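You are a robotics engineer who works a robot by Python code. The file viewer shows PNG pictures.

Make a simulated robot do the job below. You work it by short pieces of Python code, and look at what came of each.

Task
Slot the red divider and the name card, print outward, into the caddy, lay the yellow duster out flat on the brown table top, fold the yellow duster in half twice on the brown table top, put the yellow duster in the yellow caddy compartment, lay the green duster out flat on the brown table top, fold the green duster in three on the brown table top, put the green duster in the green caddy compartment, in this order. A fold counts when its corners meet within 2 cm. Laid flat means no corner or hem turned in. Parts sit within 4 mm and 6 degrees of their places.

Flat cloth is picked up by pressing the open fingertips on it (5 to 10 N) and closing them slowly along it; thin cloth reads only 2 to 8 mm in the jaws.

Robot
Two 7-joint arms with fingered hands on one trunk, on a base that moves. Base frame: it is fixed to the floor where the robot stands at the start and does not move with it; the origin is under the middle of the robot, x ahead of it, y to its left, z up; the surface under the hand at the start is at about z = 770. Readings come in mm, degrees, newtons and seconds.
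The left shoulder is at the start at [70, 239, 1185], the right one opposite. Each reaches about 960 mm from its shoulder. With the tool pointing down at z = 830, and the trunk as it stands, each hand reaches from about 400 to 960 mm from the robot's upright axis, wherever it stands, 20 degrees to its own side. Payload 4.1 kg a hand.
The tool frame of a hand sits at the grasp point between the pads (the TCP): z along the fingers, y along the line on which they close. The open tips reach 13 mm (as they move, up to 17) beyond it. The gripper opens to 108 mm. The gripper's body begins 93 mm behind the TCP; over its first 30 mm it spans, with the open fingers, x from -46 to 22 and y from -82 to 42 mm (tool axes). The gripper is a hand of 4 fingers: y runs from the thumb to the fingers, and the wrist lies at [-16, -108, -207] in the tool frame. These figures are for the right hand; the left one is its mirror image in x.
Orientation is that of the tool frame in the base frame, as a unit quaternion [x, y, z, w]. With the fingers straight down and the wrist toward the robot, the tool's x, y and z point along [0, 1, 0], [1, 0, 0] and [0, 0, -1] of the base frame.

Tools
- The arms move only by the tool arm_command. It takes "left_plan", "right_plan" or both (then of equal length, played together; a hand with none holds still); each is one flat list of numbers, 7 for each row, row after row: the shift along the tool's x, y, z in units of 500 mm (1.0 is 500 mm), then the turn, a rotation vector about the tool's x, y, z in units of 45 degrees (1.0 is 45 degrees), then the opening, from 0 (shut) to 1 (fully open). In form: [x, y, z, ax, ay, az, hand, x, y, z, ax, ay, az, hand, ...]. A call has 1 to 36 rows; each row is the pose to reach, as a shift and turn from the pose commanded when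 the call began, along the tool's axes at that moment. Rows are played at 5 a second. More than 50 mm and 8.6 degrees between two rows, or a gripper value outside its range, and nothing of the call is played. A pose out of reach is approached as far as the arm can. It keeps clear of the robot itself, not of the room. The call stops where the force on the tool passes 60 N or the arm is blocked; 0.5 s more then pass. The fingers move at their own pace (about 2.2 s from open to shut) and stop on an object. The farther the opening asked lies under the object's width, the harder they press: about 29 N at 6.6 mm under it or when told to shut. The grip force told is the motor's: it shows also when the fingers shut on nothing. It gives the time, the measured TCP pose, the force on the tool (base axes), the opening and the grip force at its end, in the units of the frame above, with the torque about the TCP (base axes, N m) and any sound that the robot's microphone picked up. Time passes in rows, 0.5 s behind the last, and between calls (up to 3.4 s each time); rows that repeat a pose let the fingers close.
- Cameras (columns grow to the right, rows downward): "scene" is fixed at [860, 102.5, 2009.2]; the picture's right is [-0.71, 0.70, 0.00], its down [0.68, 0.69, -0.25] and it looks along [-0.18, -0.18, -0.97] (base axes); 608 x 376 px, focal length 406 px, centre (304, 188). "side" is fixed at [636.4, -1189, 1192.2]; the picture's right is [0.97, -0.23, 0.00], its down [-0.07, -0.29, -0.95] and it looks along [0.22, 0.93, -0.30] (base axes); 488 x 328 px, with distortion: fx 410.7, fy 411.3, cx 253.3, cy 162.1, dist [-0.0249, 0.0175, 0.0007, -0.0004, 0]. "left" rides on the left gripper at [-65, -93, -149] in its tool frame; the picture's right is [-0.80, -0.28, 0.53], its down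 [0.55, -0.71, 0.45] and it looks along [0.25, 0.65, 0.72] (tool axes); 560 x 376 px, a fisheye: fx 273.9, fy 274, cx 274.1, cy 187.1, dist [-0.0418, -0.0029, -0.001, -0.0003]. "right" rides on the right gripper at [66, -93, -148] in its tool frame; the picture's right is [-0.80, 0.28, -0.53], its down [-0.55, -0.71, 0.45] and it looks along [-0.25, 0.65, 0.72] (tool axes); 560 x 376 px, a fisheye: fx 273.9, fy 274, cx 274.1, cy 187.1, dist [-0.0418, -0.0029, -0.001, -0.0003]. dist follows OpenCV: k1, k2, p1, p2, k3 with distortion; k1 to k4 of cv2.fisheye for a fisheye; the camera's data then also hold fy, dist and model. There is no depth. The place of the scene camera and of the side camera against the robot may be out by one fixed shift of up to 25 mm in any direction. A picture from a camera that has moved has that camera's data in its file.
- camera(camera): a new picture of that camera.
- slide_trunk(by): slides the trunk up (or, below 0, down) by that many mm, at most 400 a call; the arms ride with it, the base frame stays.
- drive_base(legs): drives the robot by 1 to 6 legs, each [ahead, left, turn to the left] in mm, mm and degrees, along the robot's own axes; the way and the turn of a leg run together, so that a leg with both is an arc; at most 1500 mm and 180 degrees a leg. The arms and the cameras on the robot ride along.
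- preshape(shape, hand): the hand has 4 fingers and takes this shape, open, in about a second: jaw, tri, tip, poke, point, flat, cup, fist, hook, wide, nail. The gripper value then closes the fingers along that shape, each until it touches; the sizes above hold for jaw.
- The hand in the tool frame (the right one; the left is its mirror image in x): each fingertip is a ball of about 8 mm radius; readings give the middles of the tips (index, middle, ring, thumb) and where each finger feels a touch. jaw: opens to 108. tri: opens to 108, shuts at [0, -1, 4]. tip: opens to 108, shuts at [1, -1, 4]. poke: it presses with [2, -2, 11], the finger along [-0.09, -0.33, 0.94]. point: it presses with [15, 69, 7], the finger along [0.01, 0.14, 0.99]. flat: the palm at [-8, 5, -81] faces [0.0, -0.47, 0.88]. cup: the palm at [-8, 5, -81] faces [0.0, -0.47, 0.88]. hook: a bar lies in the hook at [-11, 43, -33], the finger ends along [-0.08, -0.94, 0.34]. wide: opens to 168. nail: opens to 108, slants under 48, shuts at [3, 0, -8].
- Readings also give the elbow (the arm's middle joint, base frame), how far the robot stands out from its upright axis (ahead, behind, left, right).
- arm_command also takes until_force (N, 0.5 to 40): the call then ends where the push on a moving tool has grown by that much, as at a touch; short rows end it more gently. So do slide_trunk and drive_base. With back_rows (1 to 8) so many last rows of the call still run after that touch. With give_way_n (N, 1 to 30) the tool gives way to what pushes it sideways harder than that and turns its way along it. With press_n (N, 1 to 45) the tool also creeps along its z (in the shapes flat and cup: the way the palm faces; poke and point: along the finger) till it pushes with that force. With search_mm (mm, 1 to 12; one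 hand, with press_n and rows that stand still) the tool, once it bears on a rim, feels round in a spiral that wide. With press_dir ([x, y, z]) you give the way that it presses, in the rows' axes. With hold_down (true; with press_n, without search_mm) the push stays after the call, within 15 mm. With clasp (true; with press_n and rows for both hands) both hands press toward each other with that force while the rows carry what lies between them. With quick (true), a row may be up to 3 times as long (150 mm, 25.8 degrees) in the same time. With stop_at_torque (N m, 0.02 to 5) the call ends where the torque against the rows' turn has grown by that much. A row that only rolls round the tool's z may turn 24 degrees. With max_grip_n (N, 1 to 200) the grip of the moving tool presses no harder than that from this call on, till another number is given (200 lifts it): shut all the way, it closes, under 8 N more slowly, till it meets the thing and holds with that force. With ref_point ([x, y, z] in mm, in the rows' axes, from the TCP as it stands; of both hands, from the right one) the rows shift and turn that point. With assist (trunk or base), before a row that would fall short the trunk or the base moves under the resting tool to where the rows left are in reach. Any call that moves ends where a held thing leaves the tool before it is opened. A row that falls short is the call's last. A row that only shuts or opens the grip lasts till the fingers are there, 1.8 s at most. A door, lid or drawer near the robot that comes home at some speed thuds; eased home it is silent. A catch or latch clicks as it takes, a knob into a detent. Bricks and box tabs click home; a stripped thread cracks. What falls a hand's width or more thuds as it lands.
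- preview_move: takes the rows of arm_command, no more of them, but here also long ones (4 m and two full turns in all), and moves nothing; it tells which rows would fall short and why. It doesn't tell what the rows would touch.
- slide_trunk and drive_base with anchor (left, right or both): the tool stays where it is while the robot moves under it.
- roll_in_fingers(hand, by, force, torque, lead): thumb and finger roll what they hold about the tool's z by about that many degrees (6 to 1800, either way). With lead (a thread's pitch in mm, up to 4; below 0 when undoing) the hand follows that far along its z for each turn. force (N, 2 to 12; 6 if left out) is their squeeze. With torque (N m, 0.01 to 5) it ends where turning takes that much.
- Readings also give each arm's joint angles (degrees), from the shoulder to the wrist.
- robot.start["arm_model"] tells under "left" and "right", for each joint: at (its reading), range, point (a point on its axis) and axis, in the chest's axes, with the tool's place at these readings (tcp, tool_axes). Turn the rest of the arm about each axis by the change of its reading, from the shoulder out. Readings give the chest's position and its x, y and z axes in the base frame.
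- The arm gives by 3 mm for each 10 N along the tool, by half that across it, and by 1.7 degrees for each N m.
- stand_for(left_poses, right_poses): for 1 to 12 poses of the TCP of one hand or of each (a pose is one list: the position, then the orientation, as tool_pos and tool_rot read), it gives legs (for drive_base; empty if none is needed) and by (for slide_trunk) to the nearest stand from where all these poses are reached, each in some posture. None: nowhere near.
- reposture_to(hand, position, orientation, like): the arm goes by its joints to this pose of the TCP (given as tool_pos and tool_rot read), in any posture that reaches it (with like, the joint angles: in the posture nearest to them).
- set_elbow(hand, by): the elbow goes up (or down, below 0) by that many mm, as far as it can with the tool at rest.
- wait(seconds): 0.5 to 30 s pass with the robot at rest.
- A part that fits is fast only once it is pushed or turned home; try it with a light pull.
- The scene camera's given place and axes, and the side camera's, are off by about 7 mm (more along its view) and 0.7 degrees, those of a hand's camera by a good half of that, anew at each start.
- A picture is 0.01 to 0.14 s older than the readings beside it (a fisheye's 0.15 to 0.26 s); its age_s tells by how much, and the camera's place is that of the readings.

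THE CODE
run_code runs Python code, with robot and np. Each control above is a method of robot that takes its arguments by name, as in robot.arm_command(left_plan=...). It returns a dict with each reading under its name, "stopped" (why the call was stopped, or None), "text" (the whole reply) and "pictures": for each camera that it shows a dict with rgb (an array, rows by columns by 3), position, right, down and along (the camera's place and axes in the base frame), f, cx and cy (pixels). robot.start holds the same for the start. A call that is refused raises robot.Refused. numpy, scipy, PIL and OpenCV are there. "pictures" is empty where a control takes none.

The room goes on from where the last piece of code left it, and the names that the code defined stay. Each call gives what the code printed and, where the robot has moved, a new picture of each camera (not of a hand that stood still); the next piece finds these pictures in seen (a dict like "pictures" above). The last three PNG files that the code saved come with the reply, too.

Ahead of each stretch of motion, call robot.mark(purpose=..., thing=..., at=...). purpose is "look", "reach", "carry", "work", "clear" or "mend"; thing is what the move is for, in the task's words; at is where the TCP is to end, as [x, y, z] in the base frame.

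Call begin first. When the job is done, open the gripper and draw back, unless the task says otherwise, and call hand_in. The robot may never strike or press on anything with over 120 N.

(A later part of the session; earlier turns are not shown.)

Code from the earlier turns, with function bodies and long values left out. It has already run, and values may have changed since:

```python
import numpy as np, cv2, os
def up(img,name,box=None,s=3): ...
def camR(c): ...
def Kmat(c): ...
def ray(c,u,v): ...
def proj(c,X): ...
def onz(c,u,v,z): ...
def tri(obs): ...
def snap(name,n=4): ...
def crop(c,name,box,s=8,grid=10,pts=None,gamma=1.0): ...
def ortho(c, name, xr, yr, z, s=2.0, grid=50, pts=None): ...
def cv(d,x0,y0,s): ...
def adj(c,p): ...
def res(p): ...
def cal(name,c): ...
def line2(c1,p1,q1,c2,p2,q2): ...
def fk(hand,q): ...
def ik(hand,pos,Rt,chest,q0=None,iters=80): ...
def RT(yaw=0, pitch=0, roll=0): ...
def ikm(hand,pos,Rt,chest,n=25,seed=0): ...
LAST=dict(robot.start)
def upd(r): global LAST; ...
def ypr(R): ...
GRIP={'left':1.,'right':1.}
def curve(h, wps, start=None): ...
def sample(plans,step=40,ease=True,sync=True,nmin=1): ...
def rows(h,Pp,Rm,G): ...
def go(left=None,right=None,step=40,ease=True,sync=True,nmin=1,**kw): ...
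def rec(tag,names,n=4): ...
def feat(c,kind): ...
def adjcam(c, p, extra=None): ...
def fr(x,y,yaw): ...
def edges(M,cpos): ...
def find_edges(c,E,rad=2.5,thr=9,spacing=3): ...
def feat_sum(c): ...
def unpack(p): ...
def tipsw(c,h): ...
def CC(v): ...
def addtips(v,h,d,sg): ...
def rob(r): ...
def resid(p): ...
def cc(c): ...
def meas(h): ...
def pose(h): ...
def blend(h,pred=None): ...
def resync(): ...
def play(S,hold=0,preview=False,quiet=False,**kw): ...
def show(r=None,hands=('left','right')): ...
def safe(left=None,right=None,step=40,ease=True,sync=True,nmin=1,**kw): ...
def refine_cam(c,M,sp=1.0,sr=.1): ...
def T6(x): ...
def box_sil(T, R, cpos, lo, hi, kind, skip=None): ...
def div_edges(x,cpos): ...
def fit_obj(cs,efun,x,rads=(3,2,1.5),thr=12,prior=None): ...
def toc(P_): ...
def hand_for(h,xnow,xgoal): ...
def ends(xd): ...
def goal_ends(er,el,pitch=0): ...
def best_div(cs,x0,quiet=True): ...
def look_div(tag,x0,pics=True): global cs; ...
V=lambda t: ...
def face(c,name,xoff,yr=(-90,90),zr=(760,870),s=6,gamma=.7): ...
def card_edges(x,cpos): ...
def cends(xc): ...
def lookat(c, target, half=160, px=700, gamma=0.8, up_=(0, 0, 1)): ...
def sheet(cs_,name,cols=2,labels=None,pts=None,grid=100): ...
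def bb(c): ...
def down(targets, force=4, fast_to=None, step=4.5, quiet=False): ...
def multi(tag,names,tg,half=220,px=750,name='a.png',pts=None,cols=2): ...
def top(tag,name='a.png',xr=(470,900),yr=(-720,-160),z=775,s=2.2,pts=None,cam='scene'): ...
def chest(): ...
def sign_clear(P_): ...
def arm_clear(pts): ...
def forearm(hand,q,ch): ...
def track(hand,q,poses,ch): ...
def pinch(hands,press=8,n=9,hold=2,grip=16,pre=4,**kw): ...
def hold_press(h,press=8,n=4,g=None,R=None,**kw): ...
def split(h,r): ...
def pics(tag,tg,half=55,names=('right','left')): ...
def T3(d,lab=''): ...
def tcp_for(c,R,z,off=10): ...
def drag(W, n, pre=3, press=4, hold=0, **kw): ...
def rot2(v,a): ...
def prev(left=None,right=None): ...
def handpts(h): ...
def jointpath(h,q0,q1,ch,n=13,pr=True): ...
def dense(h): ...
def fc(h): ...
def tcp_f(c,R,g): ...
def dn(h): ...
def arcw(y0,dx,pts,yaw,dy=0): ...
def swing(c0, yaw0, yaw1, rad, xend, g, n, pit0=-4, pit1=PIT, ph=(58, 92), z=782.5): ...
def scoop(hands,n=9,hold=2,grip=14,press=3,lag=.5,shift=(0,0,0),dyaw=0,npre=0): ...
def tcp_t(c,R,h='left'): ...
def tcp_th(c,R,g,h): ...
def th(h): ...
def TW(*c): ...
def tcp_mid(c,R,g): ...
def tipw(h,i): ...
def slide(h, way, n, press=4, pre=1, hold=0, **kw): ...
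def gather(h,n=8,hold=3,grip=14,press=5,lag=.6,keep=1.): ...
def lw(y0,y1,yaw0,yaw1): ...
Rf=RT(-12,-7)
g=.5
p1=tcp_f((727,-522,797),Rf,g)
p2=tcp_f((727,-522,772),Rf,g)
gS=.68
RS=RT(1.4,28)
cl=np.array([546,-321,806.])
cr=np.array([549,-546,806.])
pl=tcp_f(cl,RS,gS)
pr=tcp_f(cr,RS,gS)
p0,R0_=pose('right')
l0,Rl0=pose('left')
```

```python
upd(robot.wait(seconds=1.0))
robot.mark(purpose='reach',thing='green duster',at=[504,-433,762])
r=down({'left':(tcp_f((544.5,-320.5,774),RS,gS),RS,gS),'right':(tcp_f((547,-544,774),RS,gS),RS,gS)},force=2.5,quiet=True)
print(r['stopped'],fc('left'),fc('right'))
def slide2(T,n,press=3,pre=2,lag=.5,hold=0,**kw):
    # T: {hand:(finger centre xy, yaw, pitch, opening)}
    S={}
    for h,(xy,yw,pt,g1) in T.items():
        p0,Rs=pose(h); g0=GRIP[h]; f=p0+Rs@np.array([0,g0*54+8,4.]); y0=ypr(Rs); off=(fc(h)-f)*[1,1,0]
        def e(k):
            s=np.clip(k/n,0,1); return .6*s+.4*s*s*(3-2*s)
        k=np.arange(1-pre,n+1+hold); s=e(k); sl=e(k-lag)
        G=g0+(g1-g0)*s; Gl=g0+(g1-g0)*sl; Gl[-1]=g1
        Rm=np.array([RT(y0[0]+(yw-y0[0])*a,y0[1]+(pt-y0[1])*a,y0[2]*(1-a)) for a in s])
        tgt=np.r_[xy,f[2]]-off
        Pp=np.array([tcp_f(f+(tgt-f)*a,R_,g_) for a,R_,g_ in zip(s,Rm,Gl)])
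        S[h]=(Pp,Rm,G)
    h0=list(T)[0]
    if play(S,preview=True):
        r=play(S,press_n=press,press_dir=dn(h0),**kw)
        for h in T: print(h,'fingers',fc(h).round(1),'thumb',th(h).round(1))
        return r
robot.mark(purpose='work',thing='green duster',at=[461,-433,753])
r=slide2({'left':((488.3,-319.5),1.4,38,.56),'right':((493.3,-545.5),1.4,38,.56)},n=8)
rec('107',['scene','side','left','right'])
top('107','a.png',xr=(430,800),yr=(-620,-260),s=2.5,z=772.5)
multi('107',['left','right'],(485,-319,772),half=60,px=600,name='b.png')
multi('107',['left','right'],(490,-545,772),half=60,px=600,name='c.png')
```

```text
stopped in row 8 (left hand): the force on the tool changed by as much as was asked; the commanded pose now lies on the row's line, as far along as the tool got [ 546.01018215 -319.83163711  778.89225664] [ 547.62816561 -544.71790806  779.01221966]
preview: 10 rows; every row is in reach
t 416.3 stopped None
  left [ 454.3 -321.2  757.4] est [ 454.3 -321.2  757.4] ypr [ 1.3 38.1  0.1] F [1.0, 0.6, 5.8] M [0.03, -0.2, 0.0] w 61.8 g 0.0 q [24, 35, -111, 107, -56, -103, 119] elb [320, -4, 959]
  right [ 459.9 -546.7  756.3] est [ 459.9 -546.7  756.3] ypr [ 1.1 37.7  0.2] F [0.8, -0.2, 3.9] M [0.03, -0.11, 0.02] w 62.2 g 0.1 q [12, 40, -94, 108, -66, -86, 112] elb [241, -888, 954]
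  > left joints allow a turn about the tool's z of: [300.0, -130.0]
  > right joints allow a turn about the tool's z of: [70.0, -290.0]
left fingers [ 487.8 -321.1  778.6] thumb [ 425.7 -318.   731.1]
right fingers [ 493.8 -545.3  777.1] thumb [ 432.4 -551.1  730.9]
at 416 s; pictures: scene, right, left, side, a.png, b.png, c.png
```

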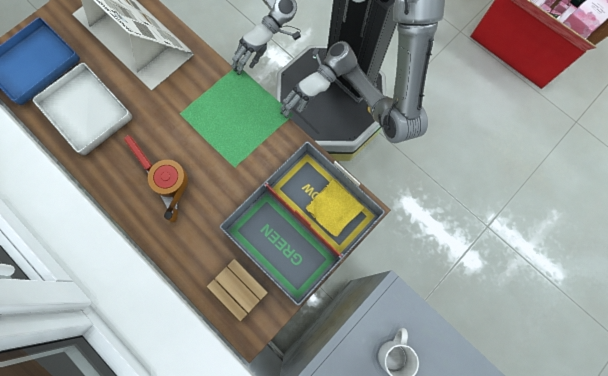

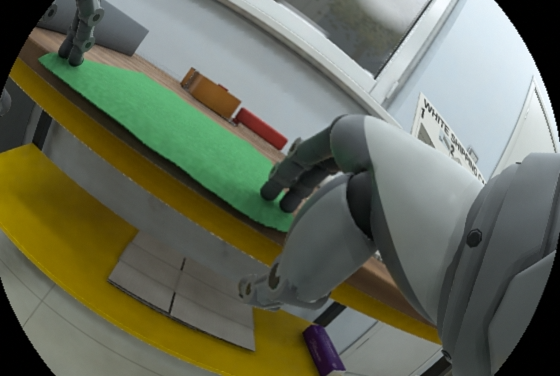

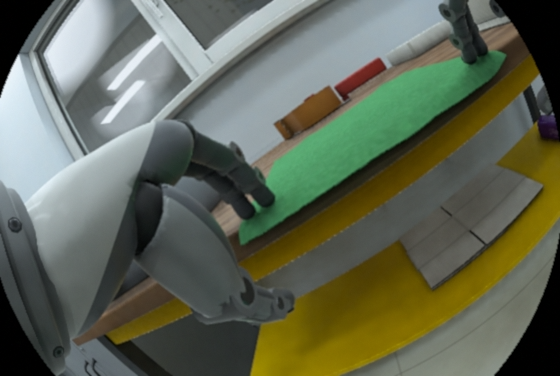

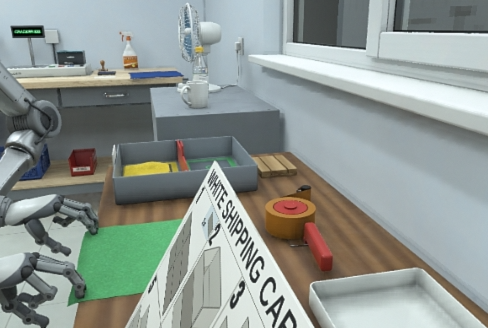

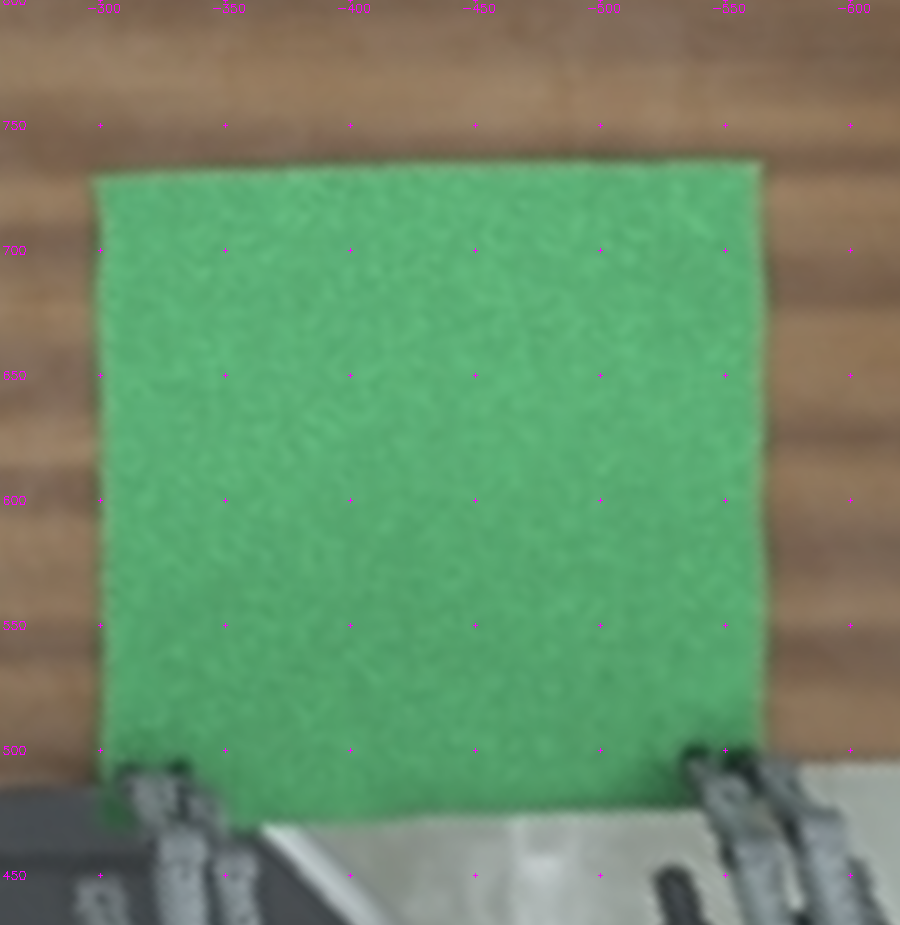

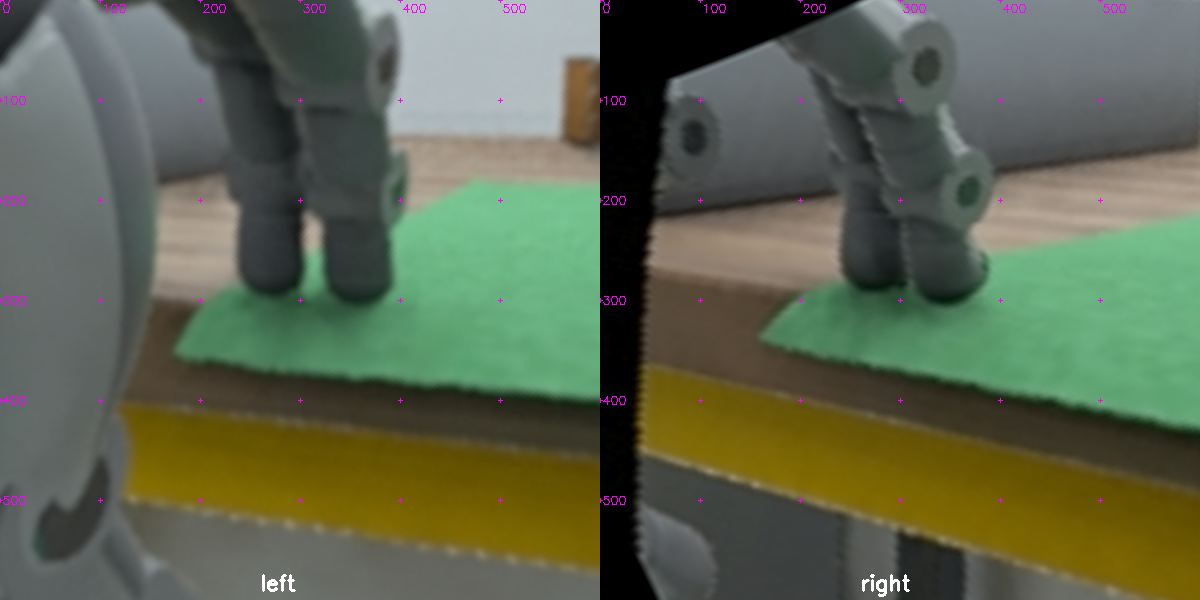

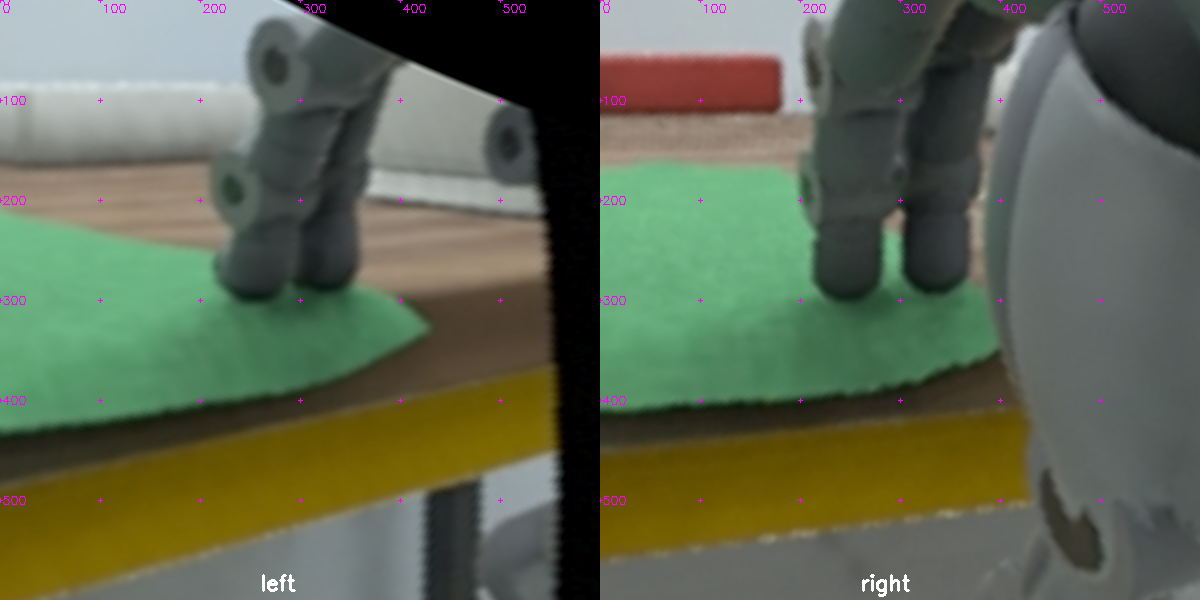

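```python
T3({'107_left':(430,327),'107_right':(418,335)},'R corner (guess)')
multi('107',['left','right','side'],(485,-319,772),half=60,px=600,name='b.png',cols=3)
T3({'107_left':(173,354),'107_right':(158,338)},'L corner')
multi('107',['side'],(480,-545,765),half=70,px=800,name='a.png',cols=1)
print(LAST['left_fingertips'],LAST['right_fingertips'])
```

```text
R corner (guess) [ 471.4 -563.   767.8] [[-1, -3], [0, 3]]
L corner [ 460.4 -303.7  765.7] [[0, -2], [0, 2]]
[[-10.2, 38.9, 4.0], [9.0, 39.9, 4.0], [26.5, -7.9, -59.6], [3.8, -38.7, 3.1]] [[10.1, 39.4, 4.3], [-8.7, 39.8, 4.3], [-26.5, -8.1, -58.5], [-3.9, -37.3, 3.2]]
at 416 s; pictures: b.png, a.png
```

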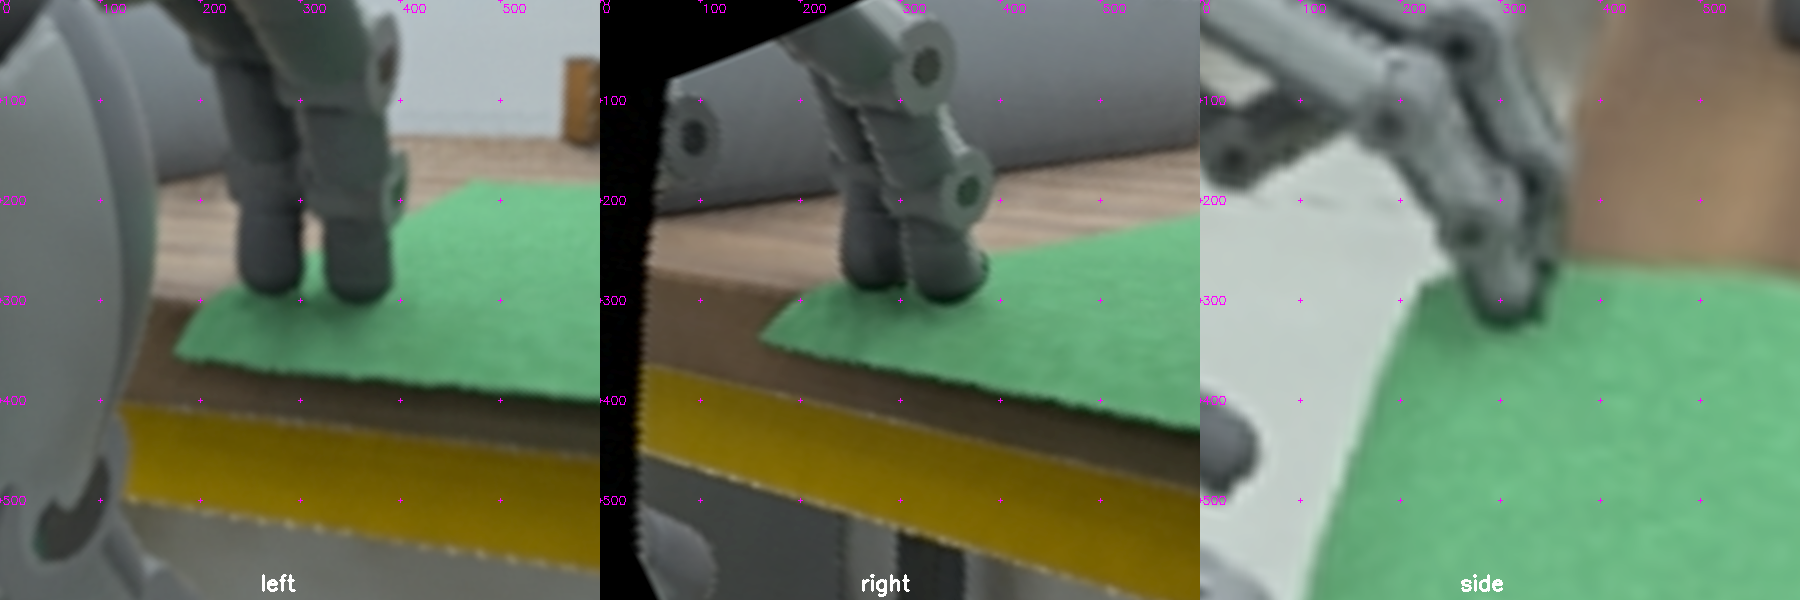

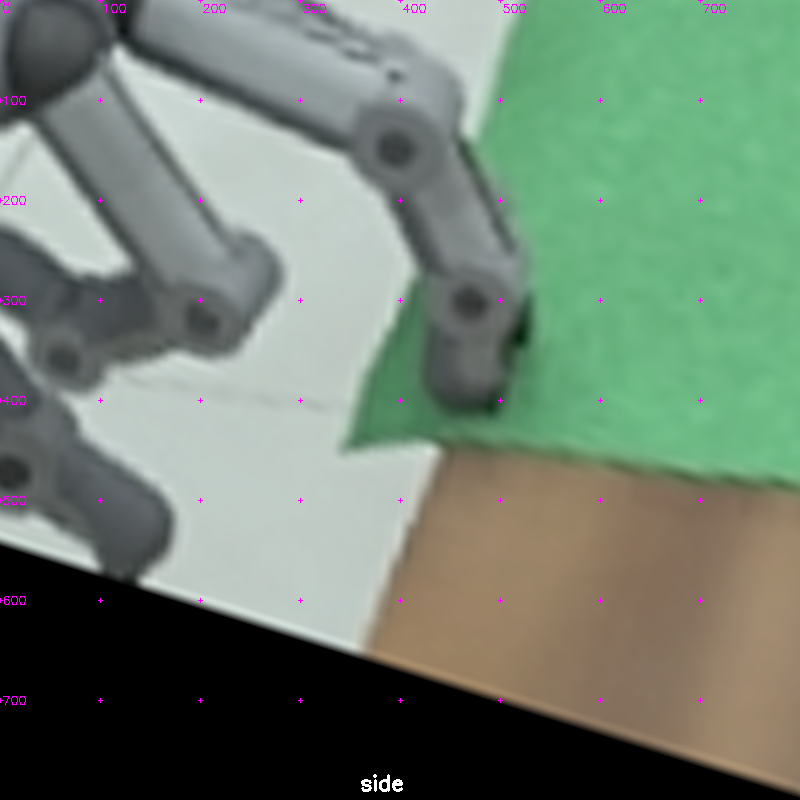

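```python
robot.mark(purpose='reach',thing='green duster',at=[484,-433,776])
r=scoop(['left','right'],n=9,hold=2,grip=14,press=3)
rec('108',['scene','side','left','right'])
multi('108',['left','right'],(485,-319,772),half=60,px=600,name='b.png')
multi('108',['left','right','side'],(490,-545,772),half=60,px=600,name='c.png',cols=3)
```

```text
t 419.0 stopped None
  left [ 478.6 -320.1  775.1] est [ 478.6 -320.1  775.1] ypr [ 1.3 38.1  0.1] F [-0.8, -3.3, 5.8] M [0.0, -0.12, -0.02] w 0.0 g 0.2 q [26, 36, -108, 110, -54, -101, 117] elb [332, 1, 966]
  right [ 483.9 -544.8  775.9] est [ 483.9 -544.8  775.9] ypr [ 0.9 38.1  0.5] F [1.1, 2.2, 9.5] M [0.06, -0.1, 0.03] w 0.4 g 14.2 q [14, 40, -92, 110, -64, -85, 110] elb [254, -887, 958]
  > left joints allow a turn about the tool's z of: [300.0, -80.0]
  > right joints allow a turn about the tool's z of: [70.0, -300.0]
left tips [[-8.1, 9.7, 4.6], [9.2, 13.2, 4.6], [26.5, -7.9, -59.6], [-1.2, -6.1, 3.8]] fc [ 490.4 -319.3  778.6]
right tips [[9.2, 8.7, 6.0], [-9.2, 9.7, 3.6], [-26.7, -6.9, -60.2], [1.9, -5.2, 1.9]] fc [ 494.1 -544.6  777.8]
at 419 s; pictures: scene, right, left, side, b.png, c.png
```

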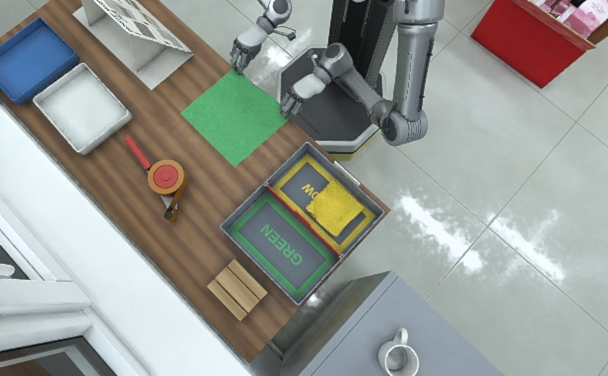

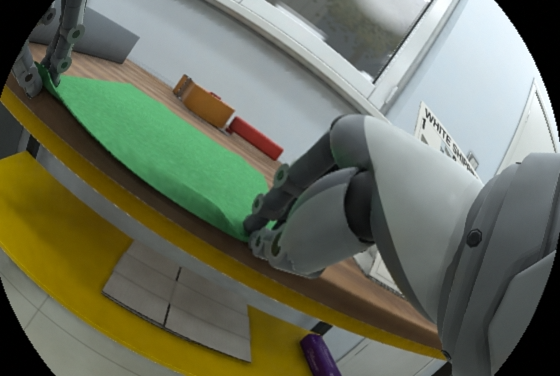

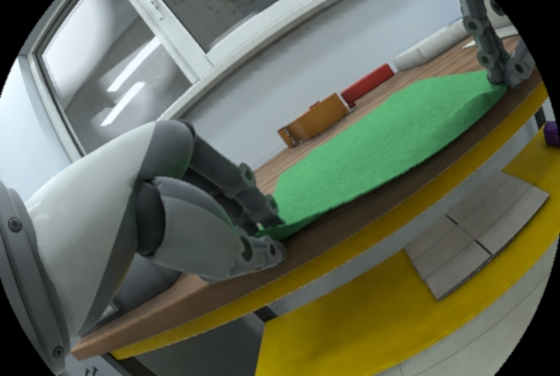

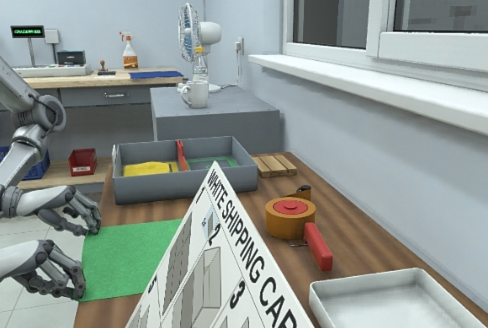

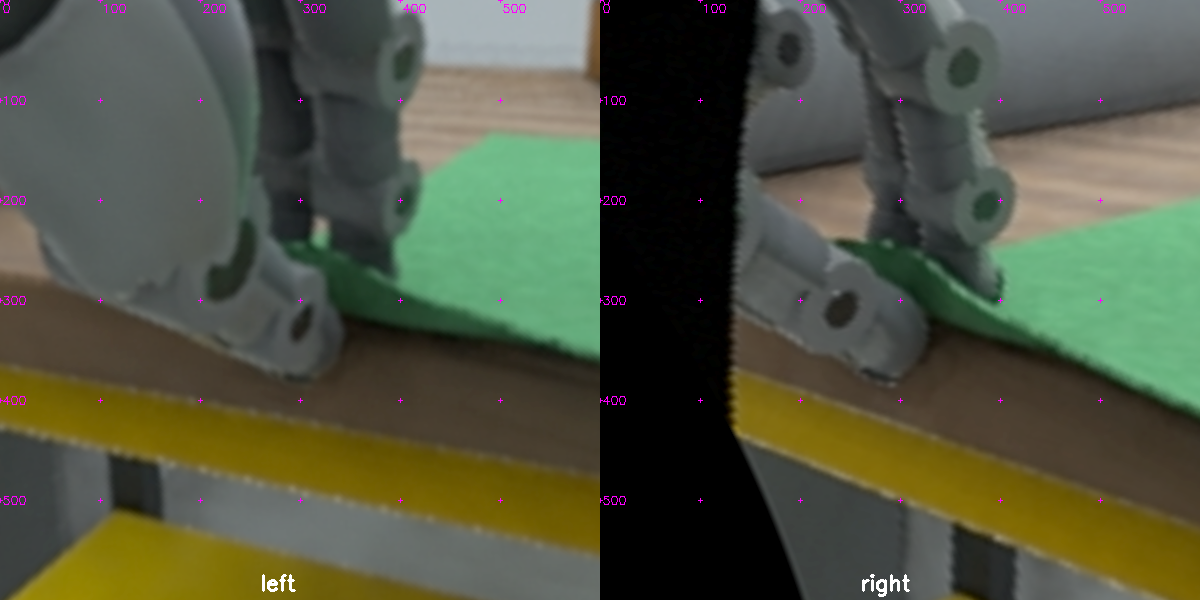

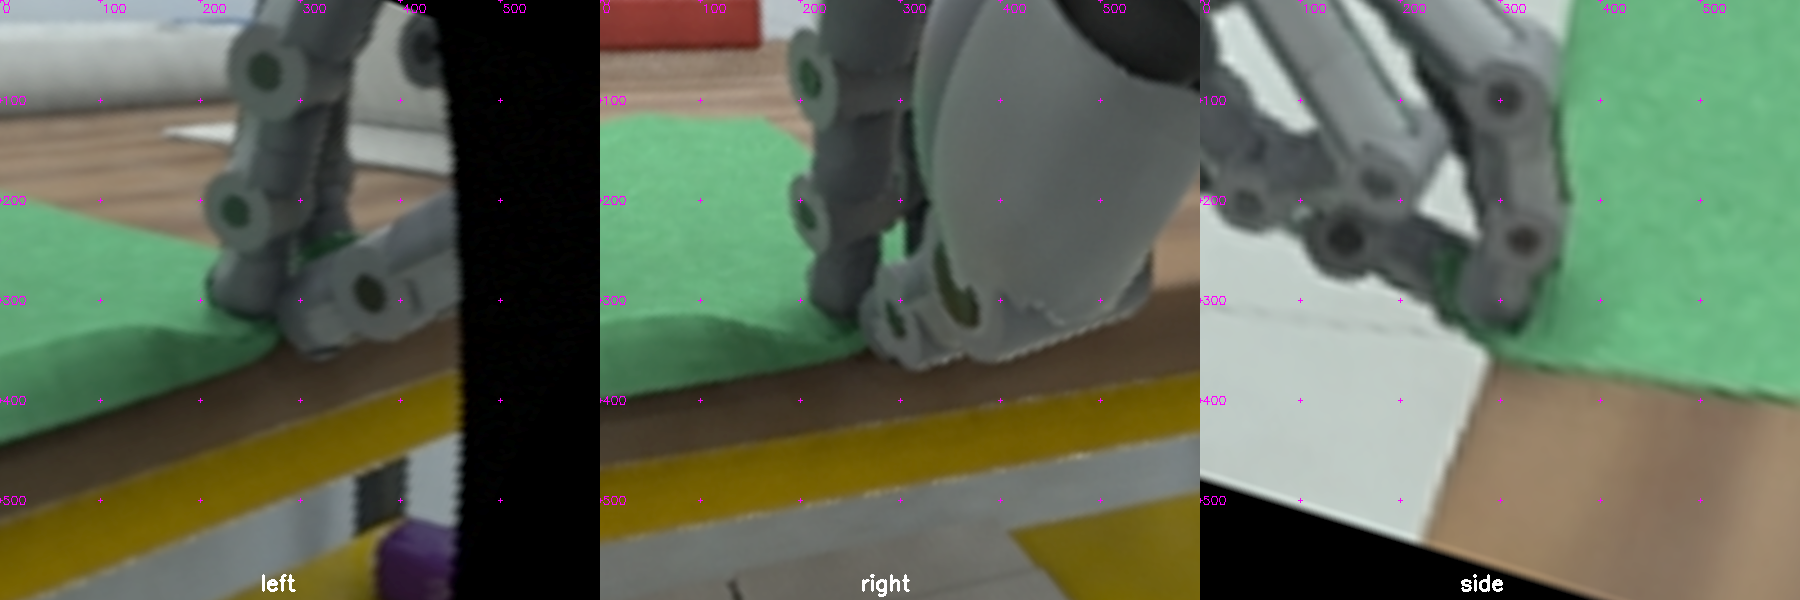

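```python
robot.mark(purpose='work',thing='green duster',at=[495,-432,812])
pl,Rl=pose('left'); pr,Rr=pose('right')
r=safe(left=[((479.5,-320.5,784),RT(1.4,38),0),((483,-321,797),RT(1.4,36),0),((495,-321,812),RT(1.4,30),0)],
       right=[((485,-544.5,785),RT(1.4,38),0),((488.5,-544,797),RT(1.4,36),0),((500.5,-544,812),RT(1.4,30),0)],step=9)
print(LAST['left_fingertips'],LAST['right_fingertips'])
rec('109',['scene','side','left','right'])
multi('109',['left','right'],(497,-321,805),half=60,px=600,name='b.png')
multi('109',['left','right','side'],(502,-544,805),half=60,px=600,name='c.png',cols=3)
top('109','a.png',xr=(430,800),yr=(-620,-260),s=2.5,z=772.5)
```

```text
preview: 8 rows; every row is in reach
t 421.5 stopped None
  left [ 497.1 -321.2  810.2] est [ 495.6 -321.1  811.5] ypr [ 1.4 29.9 -0.1] F [0.4, -0.7, -0.4] M [0.02, 0.02, -0.01] w 0.0 g 14.1 q [27, 40, -101, 121, -46, -98, 108] elb [336, 20, 981]
  right [ 500.8 -545.   809.3] est [ 500.6 -544.3  811.2] ypr [ 1.8 29.5 -0.5] F [-0.8, 1.2, 0.2] M [0.01, 0.01, 0.05] w 0.0 g 14.1 q [17, 42, -89, 121, -50, -85, 99] elb [274, -894, 972]
  > left joints allow a turn about the tool's z of: [230.0, -60.0]
  > right joints allow a turn about the tool's z of: [60.0, -320.0]
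[[-9.9, 9.9, 4.6], [10.0, 6.0, 3.4], [26.4, -4.0, -71.1], [-2.3, -3.8, 3.4]] [[11.0, 6.8, 4.9], [-9.3, 4.9, 1.9], [-27.1, -4.6, -71.1], [2.3, -2.2, 2.4]]
at 422 s; pictures: scene, right, left, side, b.png, c.png, a.png
```

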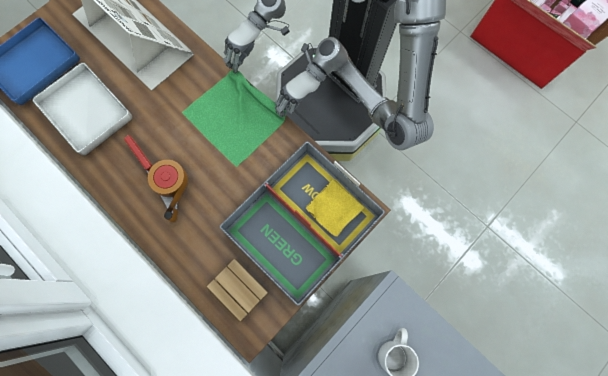

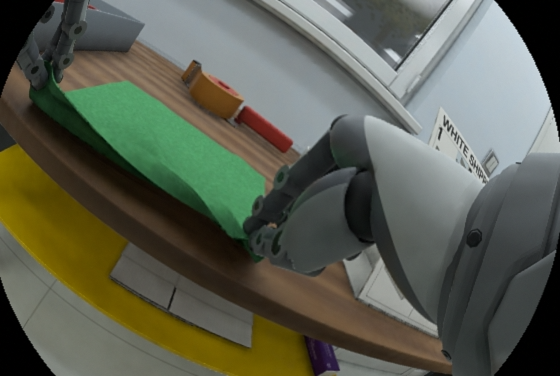

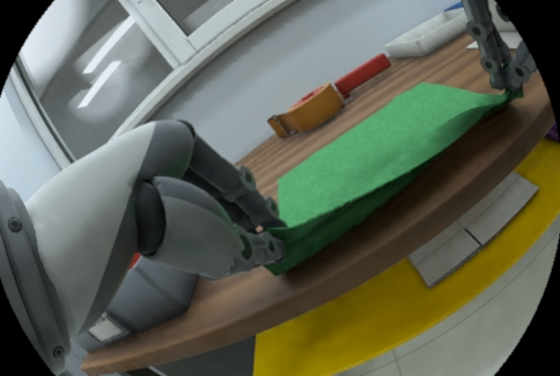

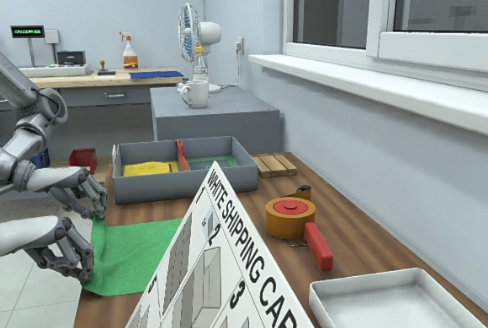

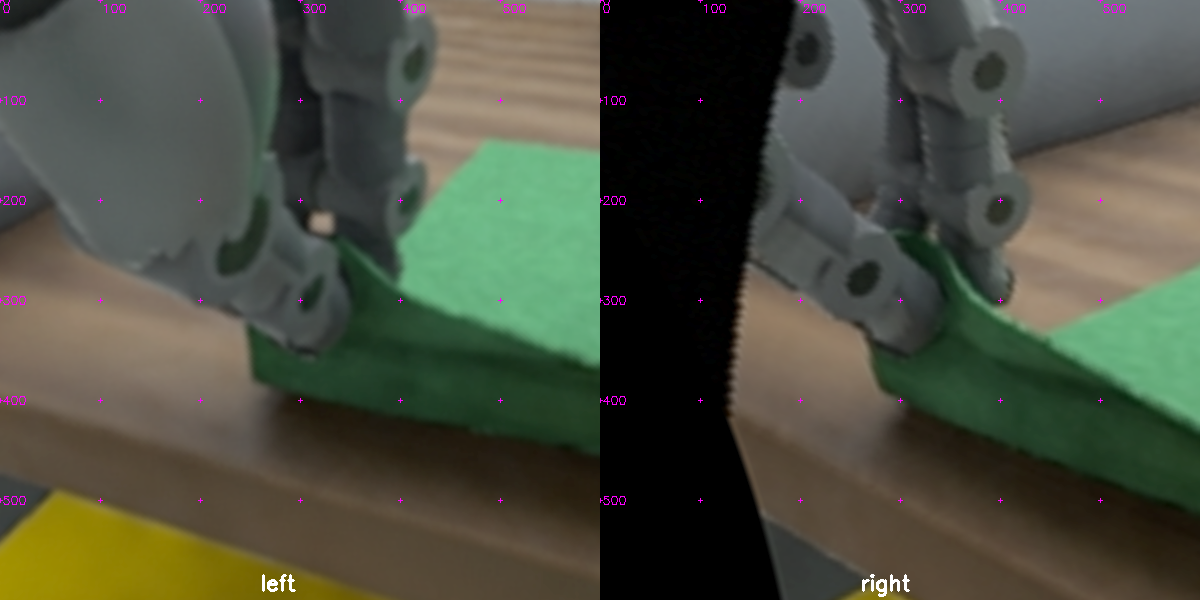

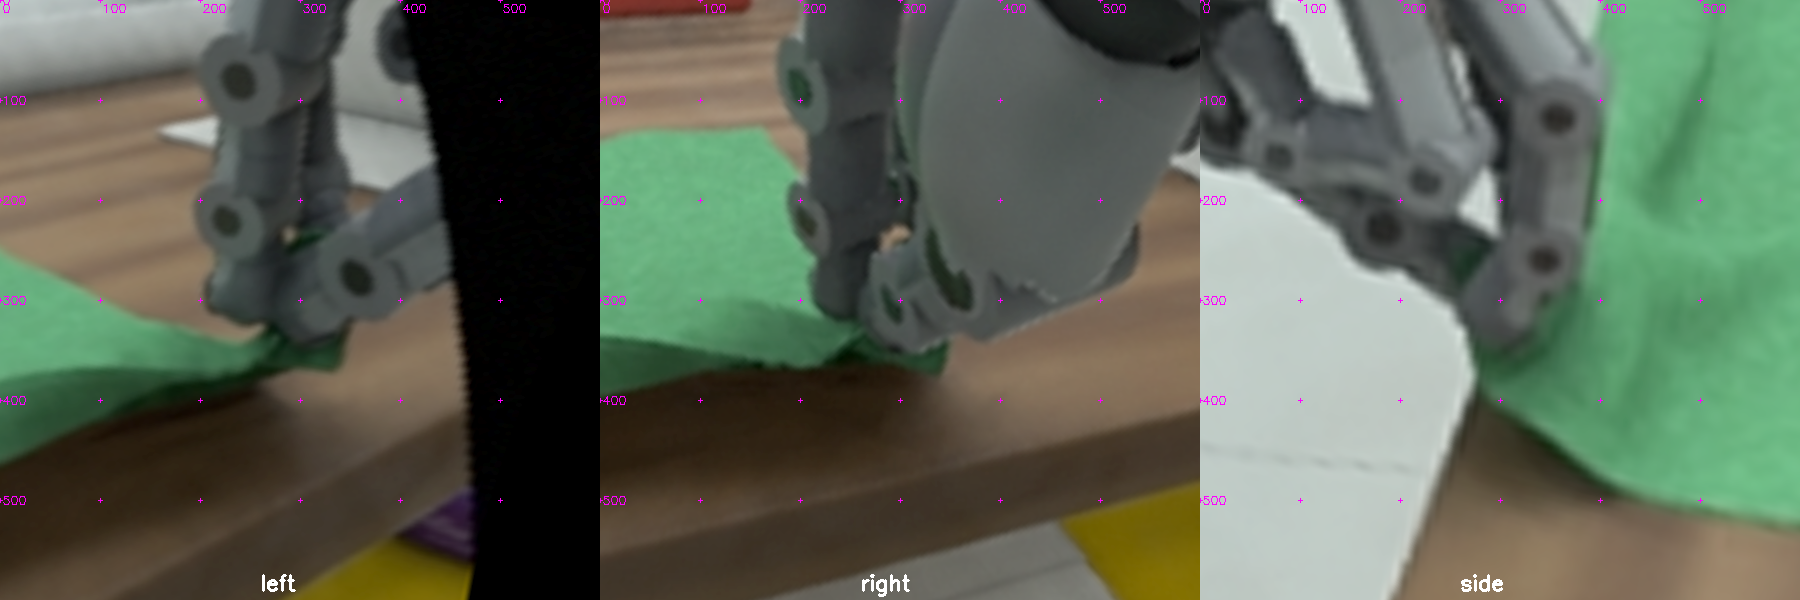

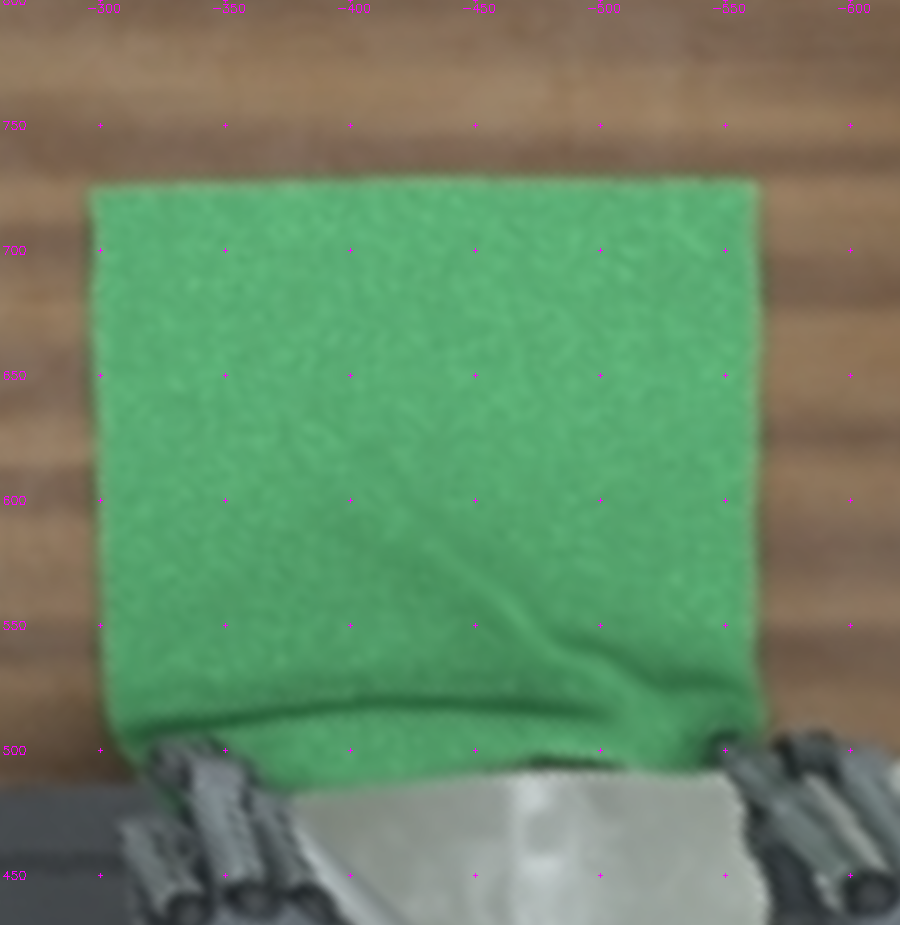

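```python
robot.mark(purpose='work',thing='green duster',at=[580,-432,832])
r=safe(left=[((517,-320.5,827),RT(1.2,19),0),((546,-320,835),RT(1,7),0),((577,-319.5,826),RT(1,-3),0)],
       right=[((521,-544,830),RT(1.2,19),0),((551,-543.5,840),RT(1,7),0),((583,-543.5,831),RT(1,-3),0)],step=14)
rec('110',['scene','side','left','right'])
multi('110',['scene','side','left','right'],(570,-432,790),half=170,px=700,name='b.png')
top('110','a.png',xr=(430,800),yr=(-620,-260),s=2.5,z=772.5)
```

```text
preview: 14 rows; every row is in reach
t 425.7 stopped None
  left [ 576.8 -320.   823.8] est [ 576.9 -319.6  825.3] ypr [ 1.1 -3.5 -0. ] F [-0.1, -0.9, -0.4] M [0.0, 0.02, -0.01] w 0.0 g 14.2 q [40, 44, -82, 128, 11, -88, 95] elb [412, 26, 1053]
  right [ 585.  -543.8  830.3] est [ 583.6 -543.6  830.8] ypr [ 1.  -3.   0.1] F [-0.2, 2.0, -0.6] M [0.03, 0.02, -0.03] w 0.0 g 13.9 q [32, 42, -71, 127, 9, -88, 83] elb [378, -879, 1015]
  > left joints allow a turn about the tool's z of: [100.0, -70.0]
  > right joints allow a turn about the tool's z of: [30.0, -80.0]
at 427 s; pictures: scene, right, left, side, b.png, a.png
```

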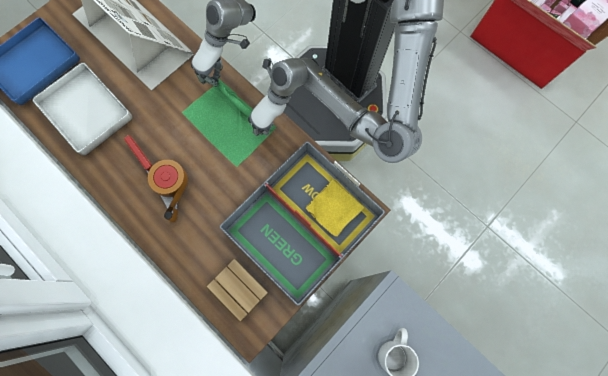

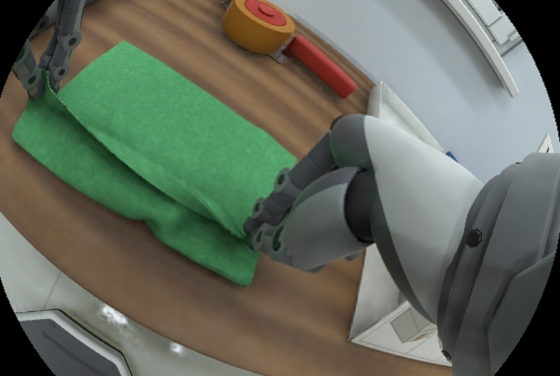

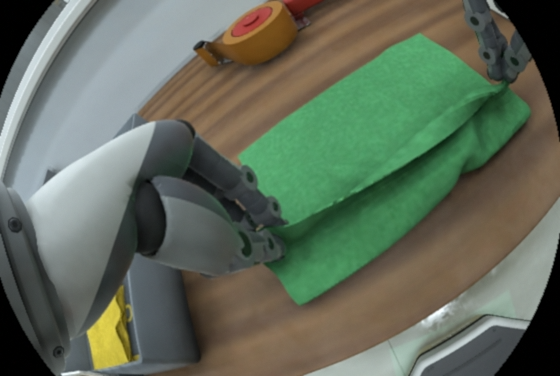

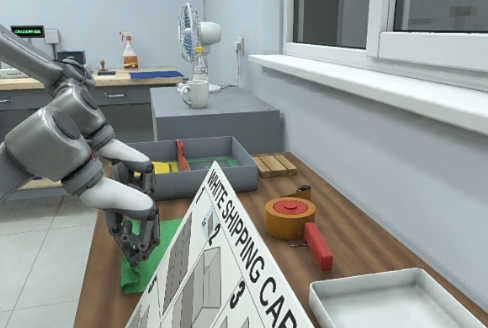

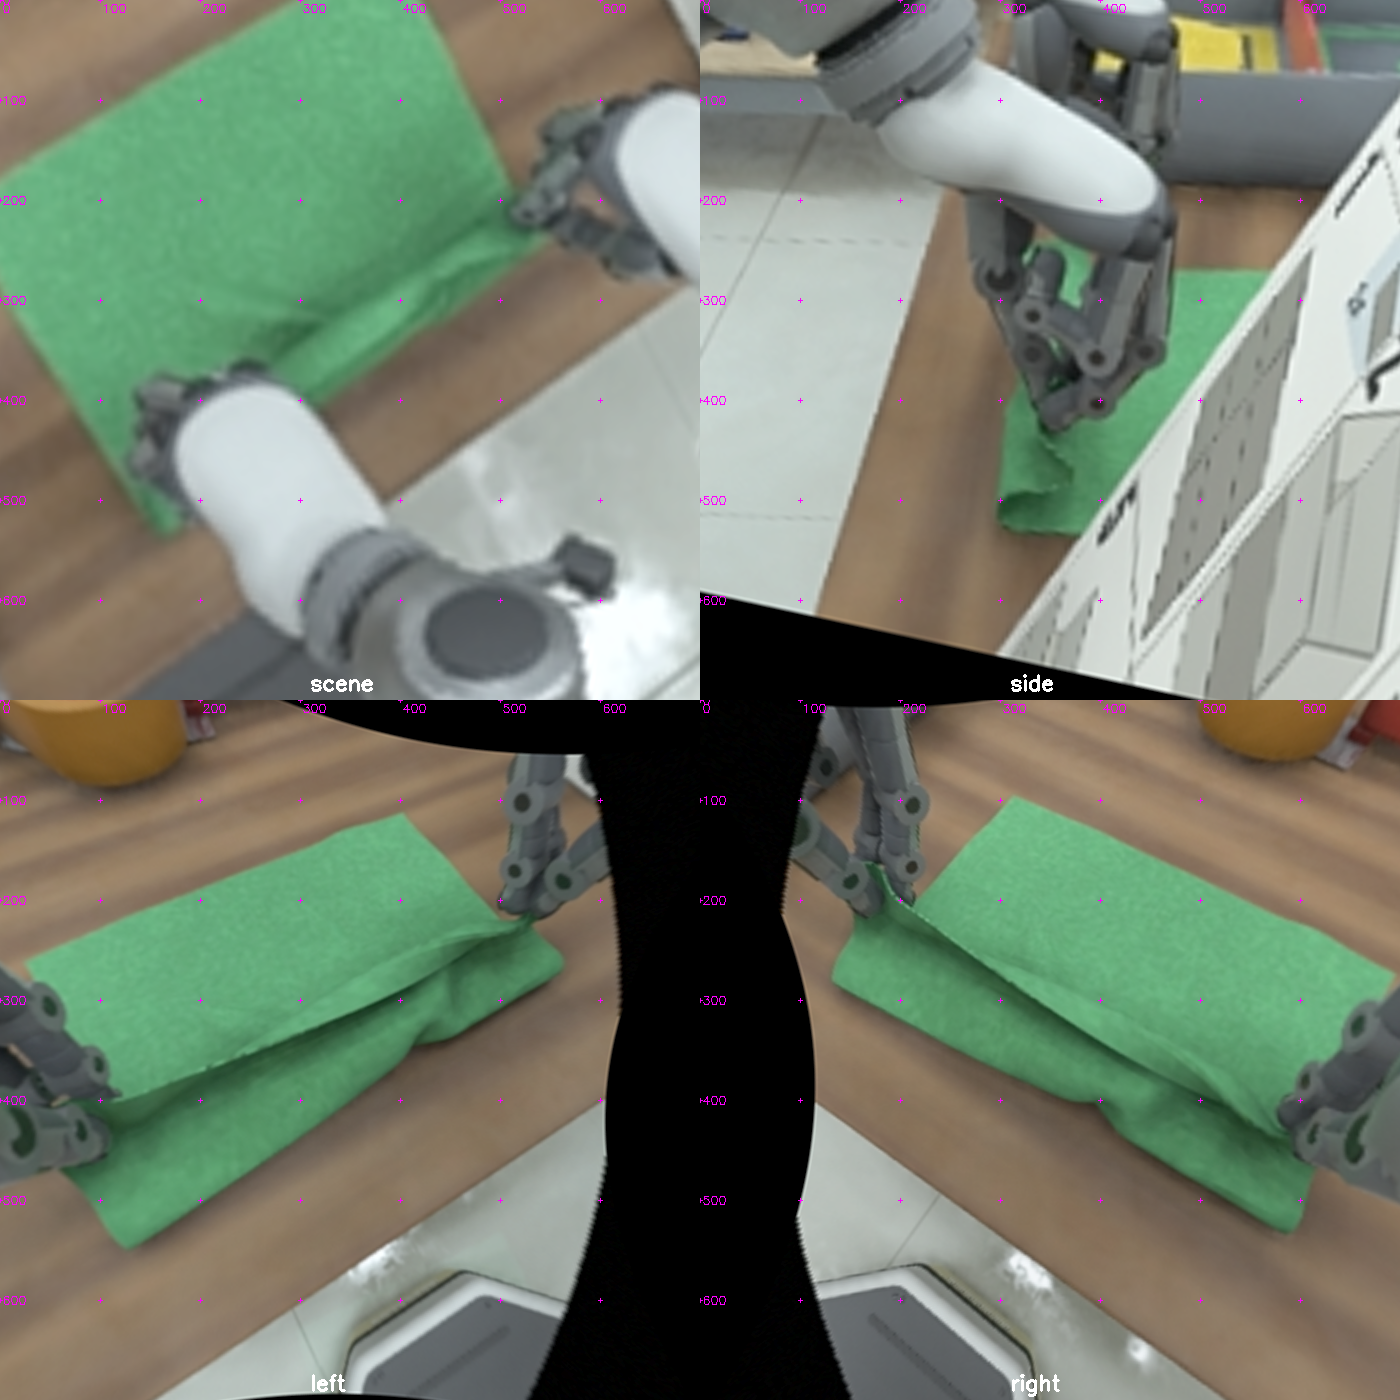

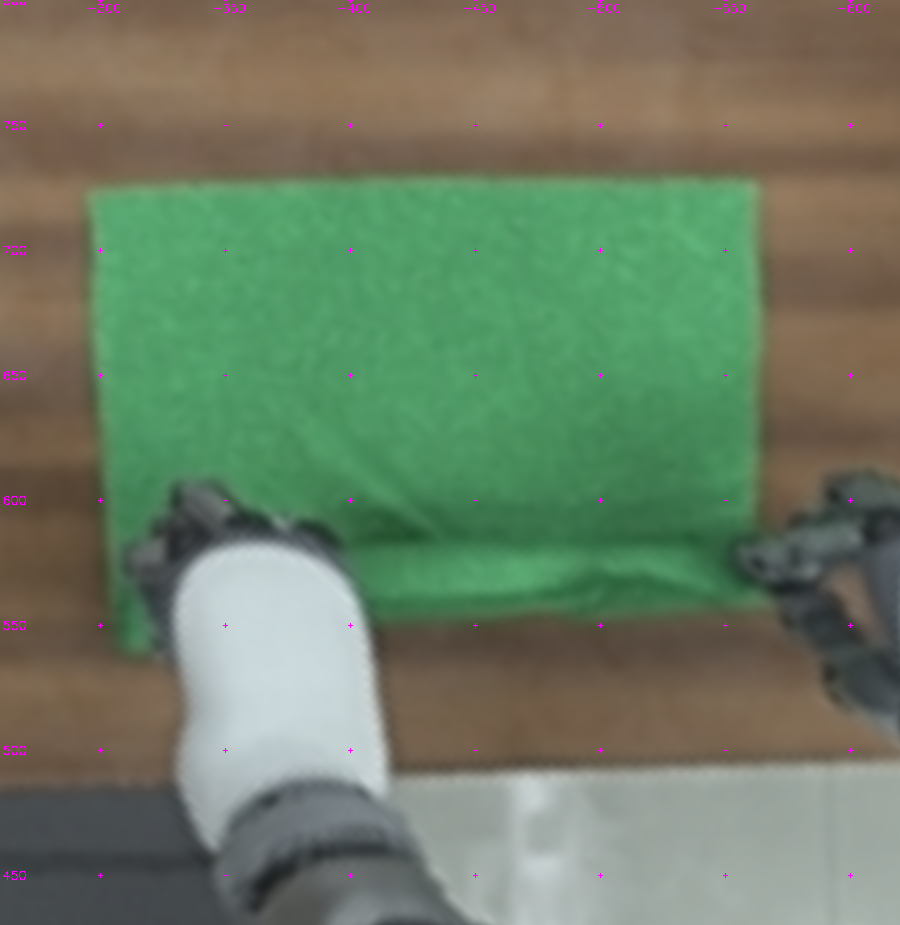

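```python
multi('110',['scene','side','left','right'],(580,-520,805),half=75,px=750,name='a.png')
multi('110',['left','right'],(575,-340,805),half=75,px=750,name='b.png')
multi('110',['left','right'],(575,-430,805),half=100,px=750,name='c.png')
```

```text
at 427 s; pictures: a.png, b.png, c.png
```

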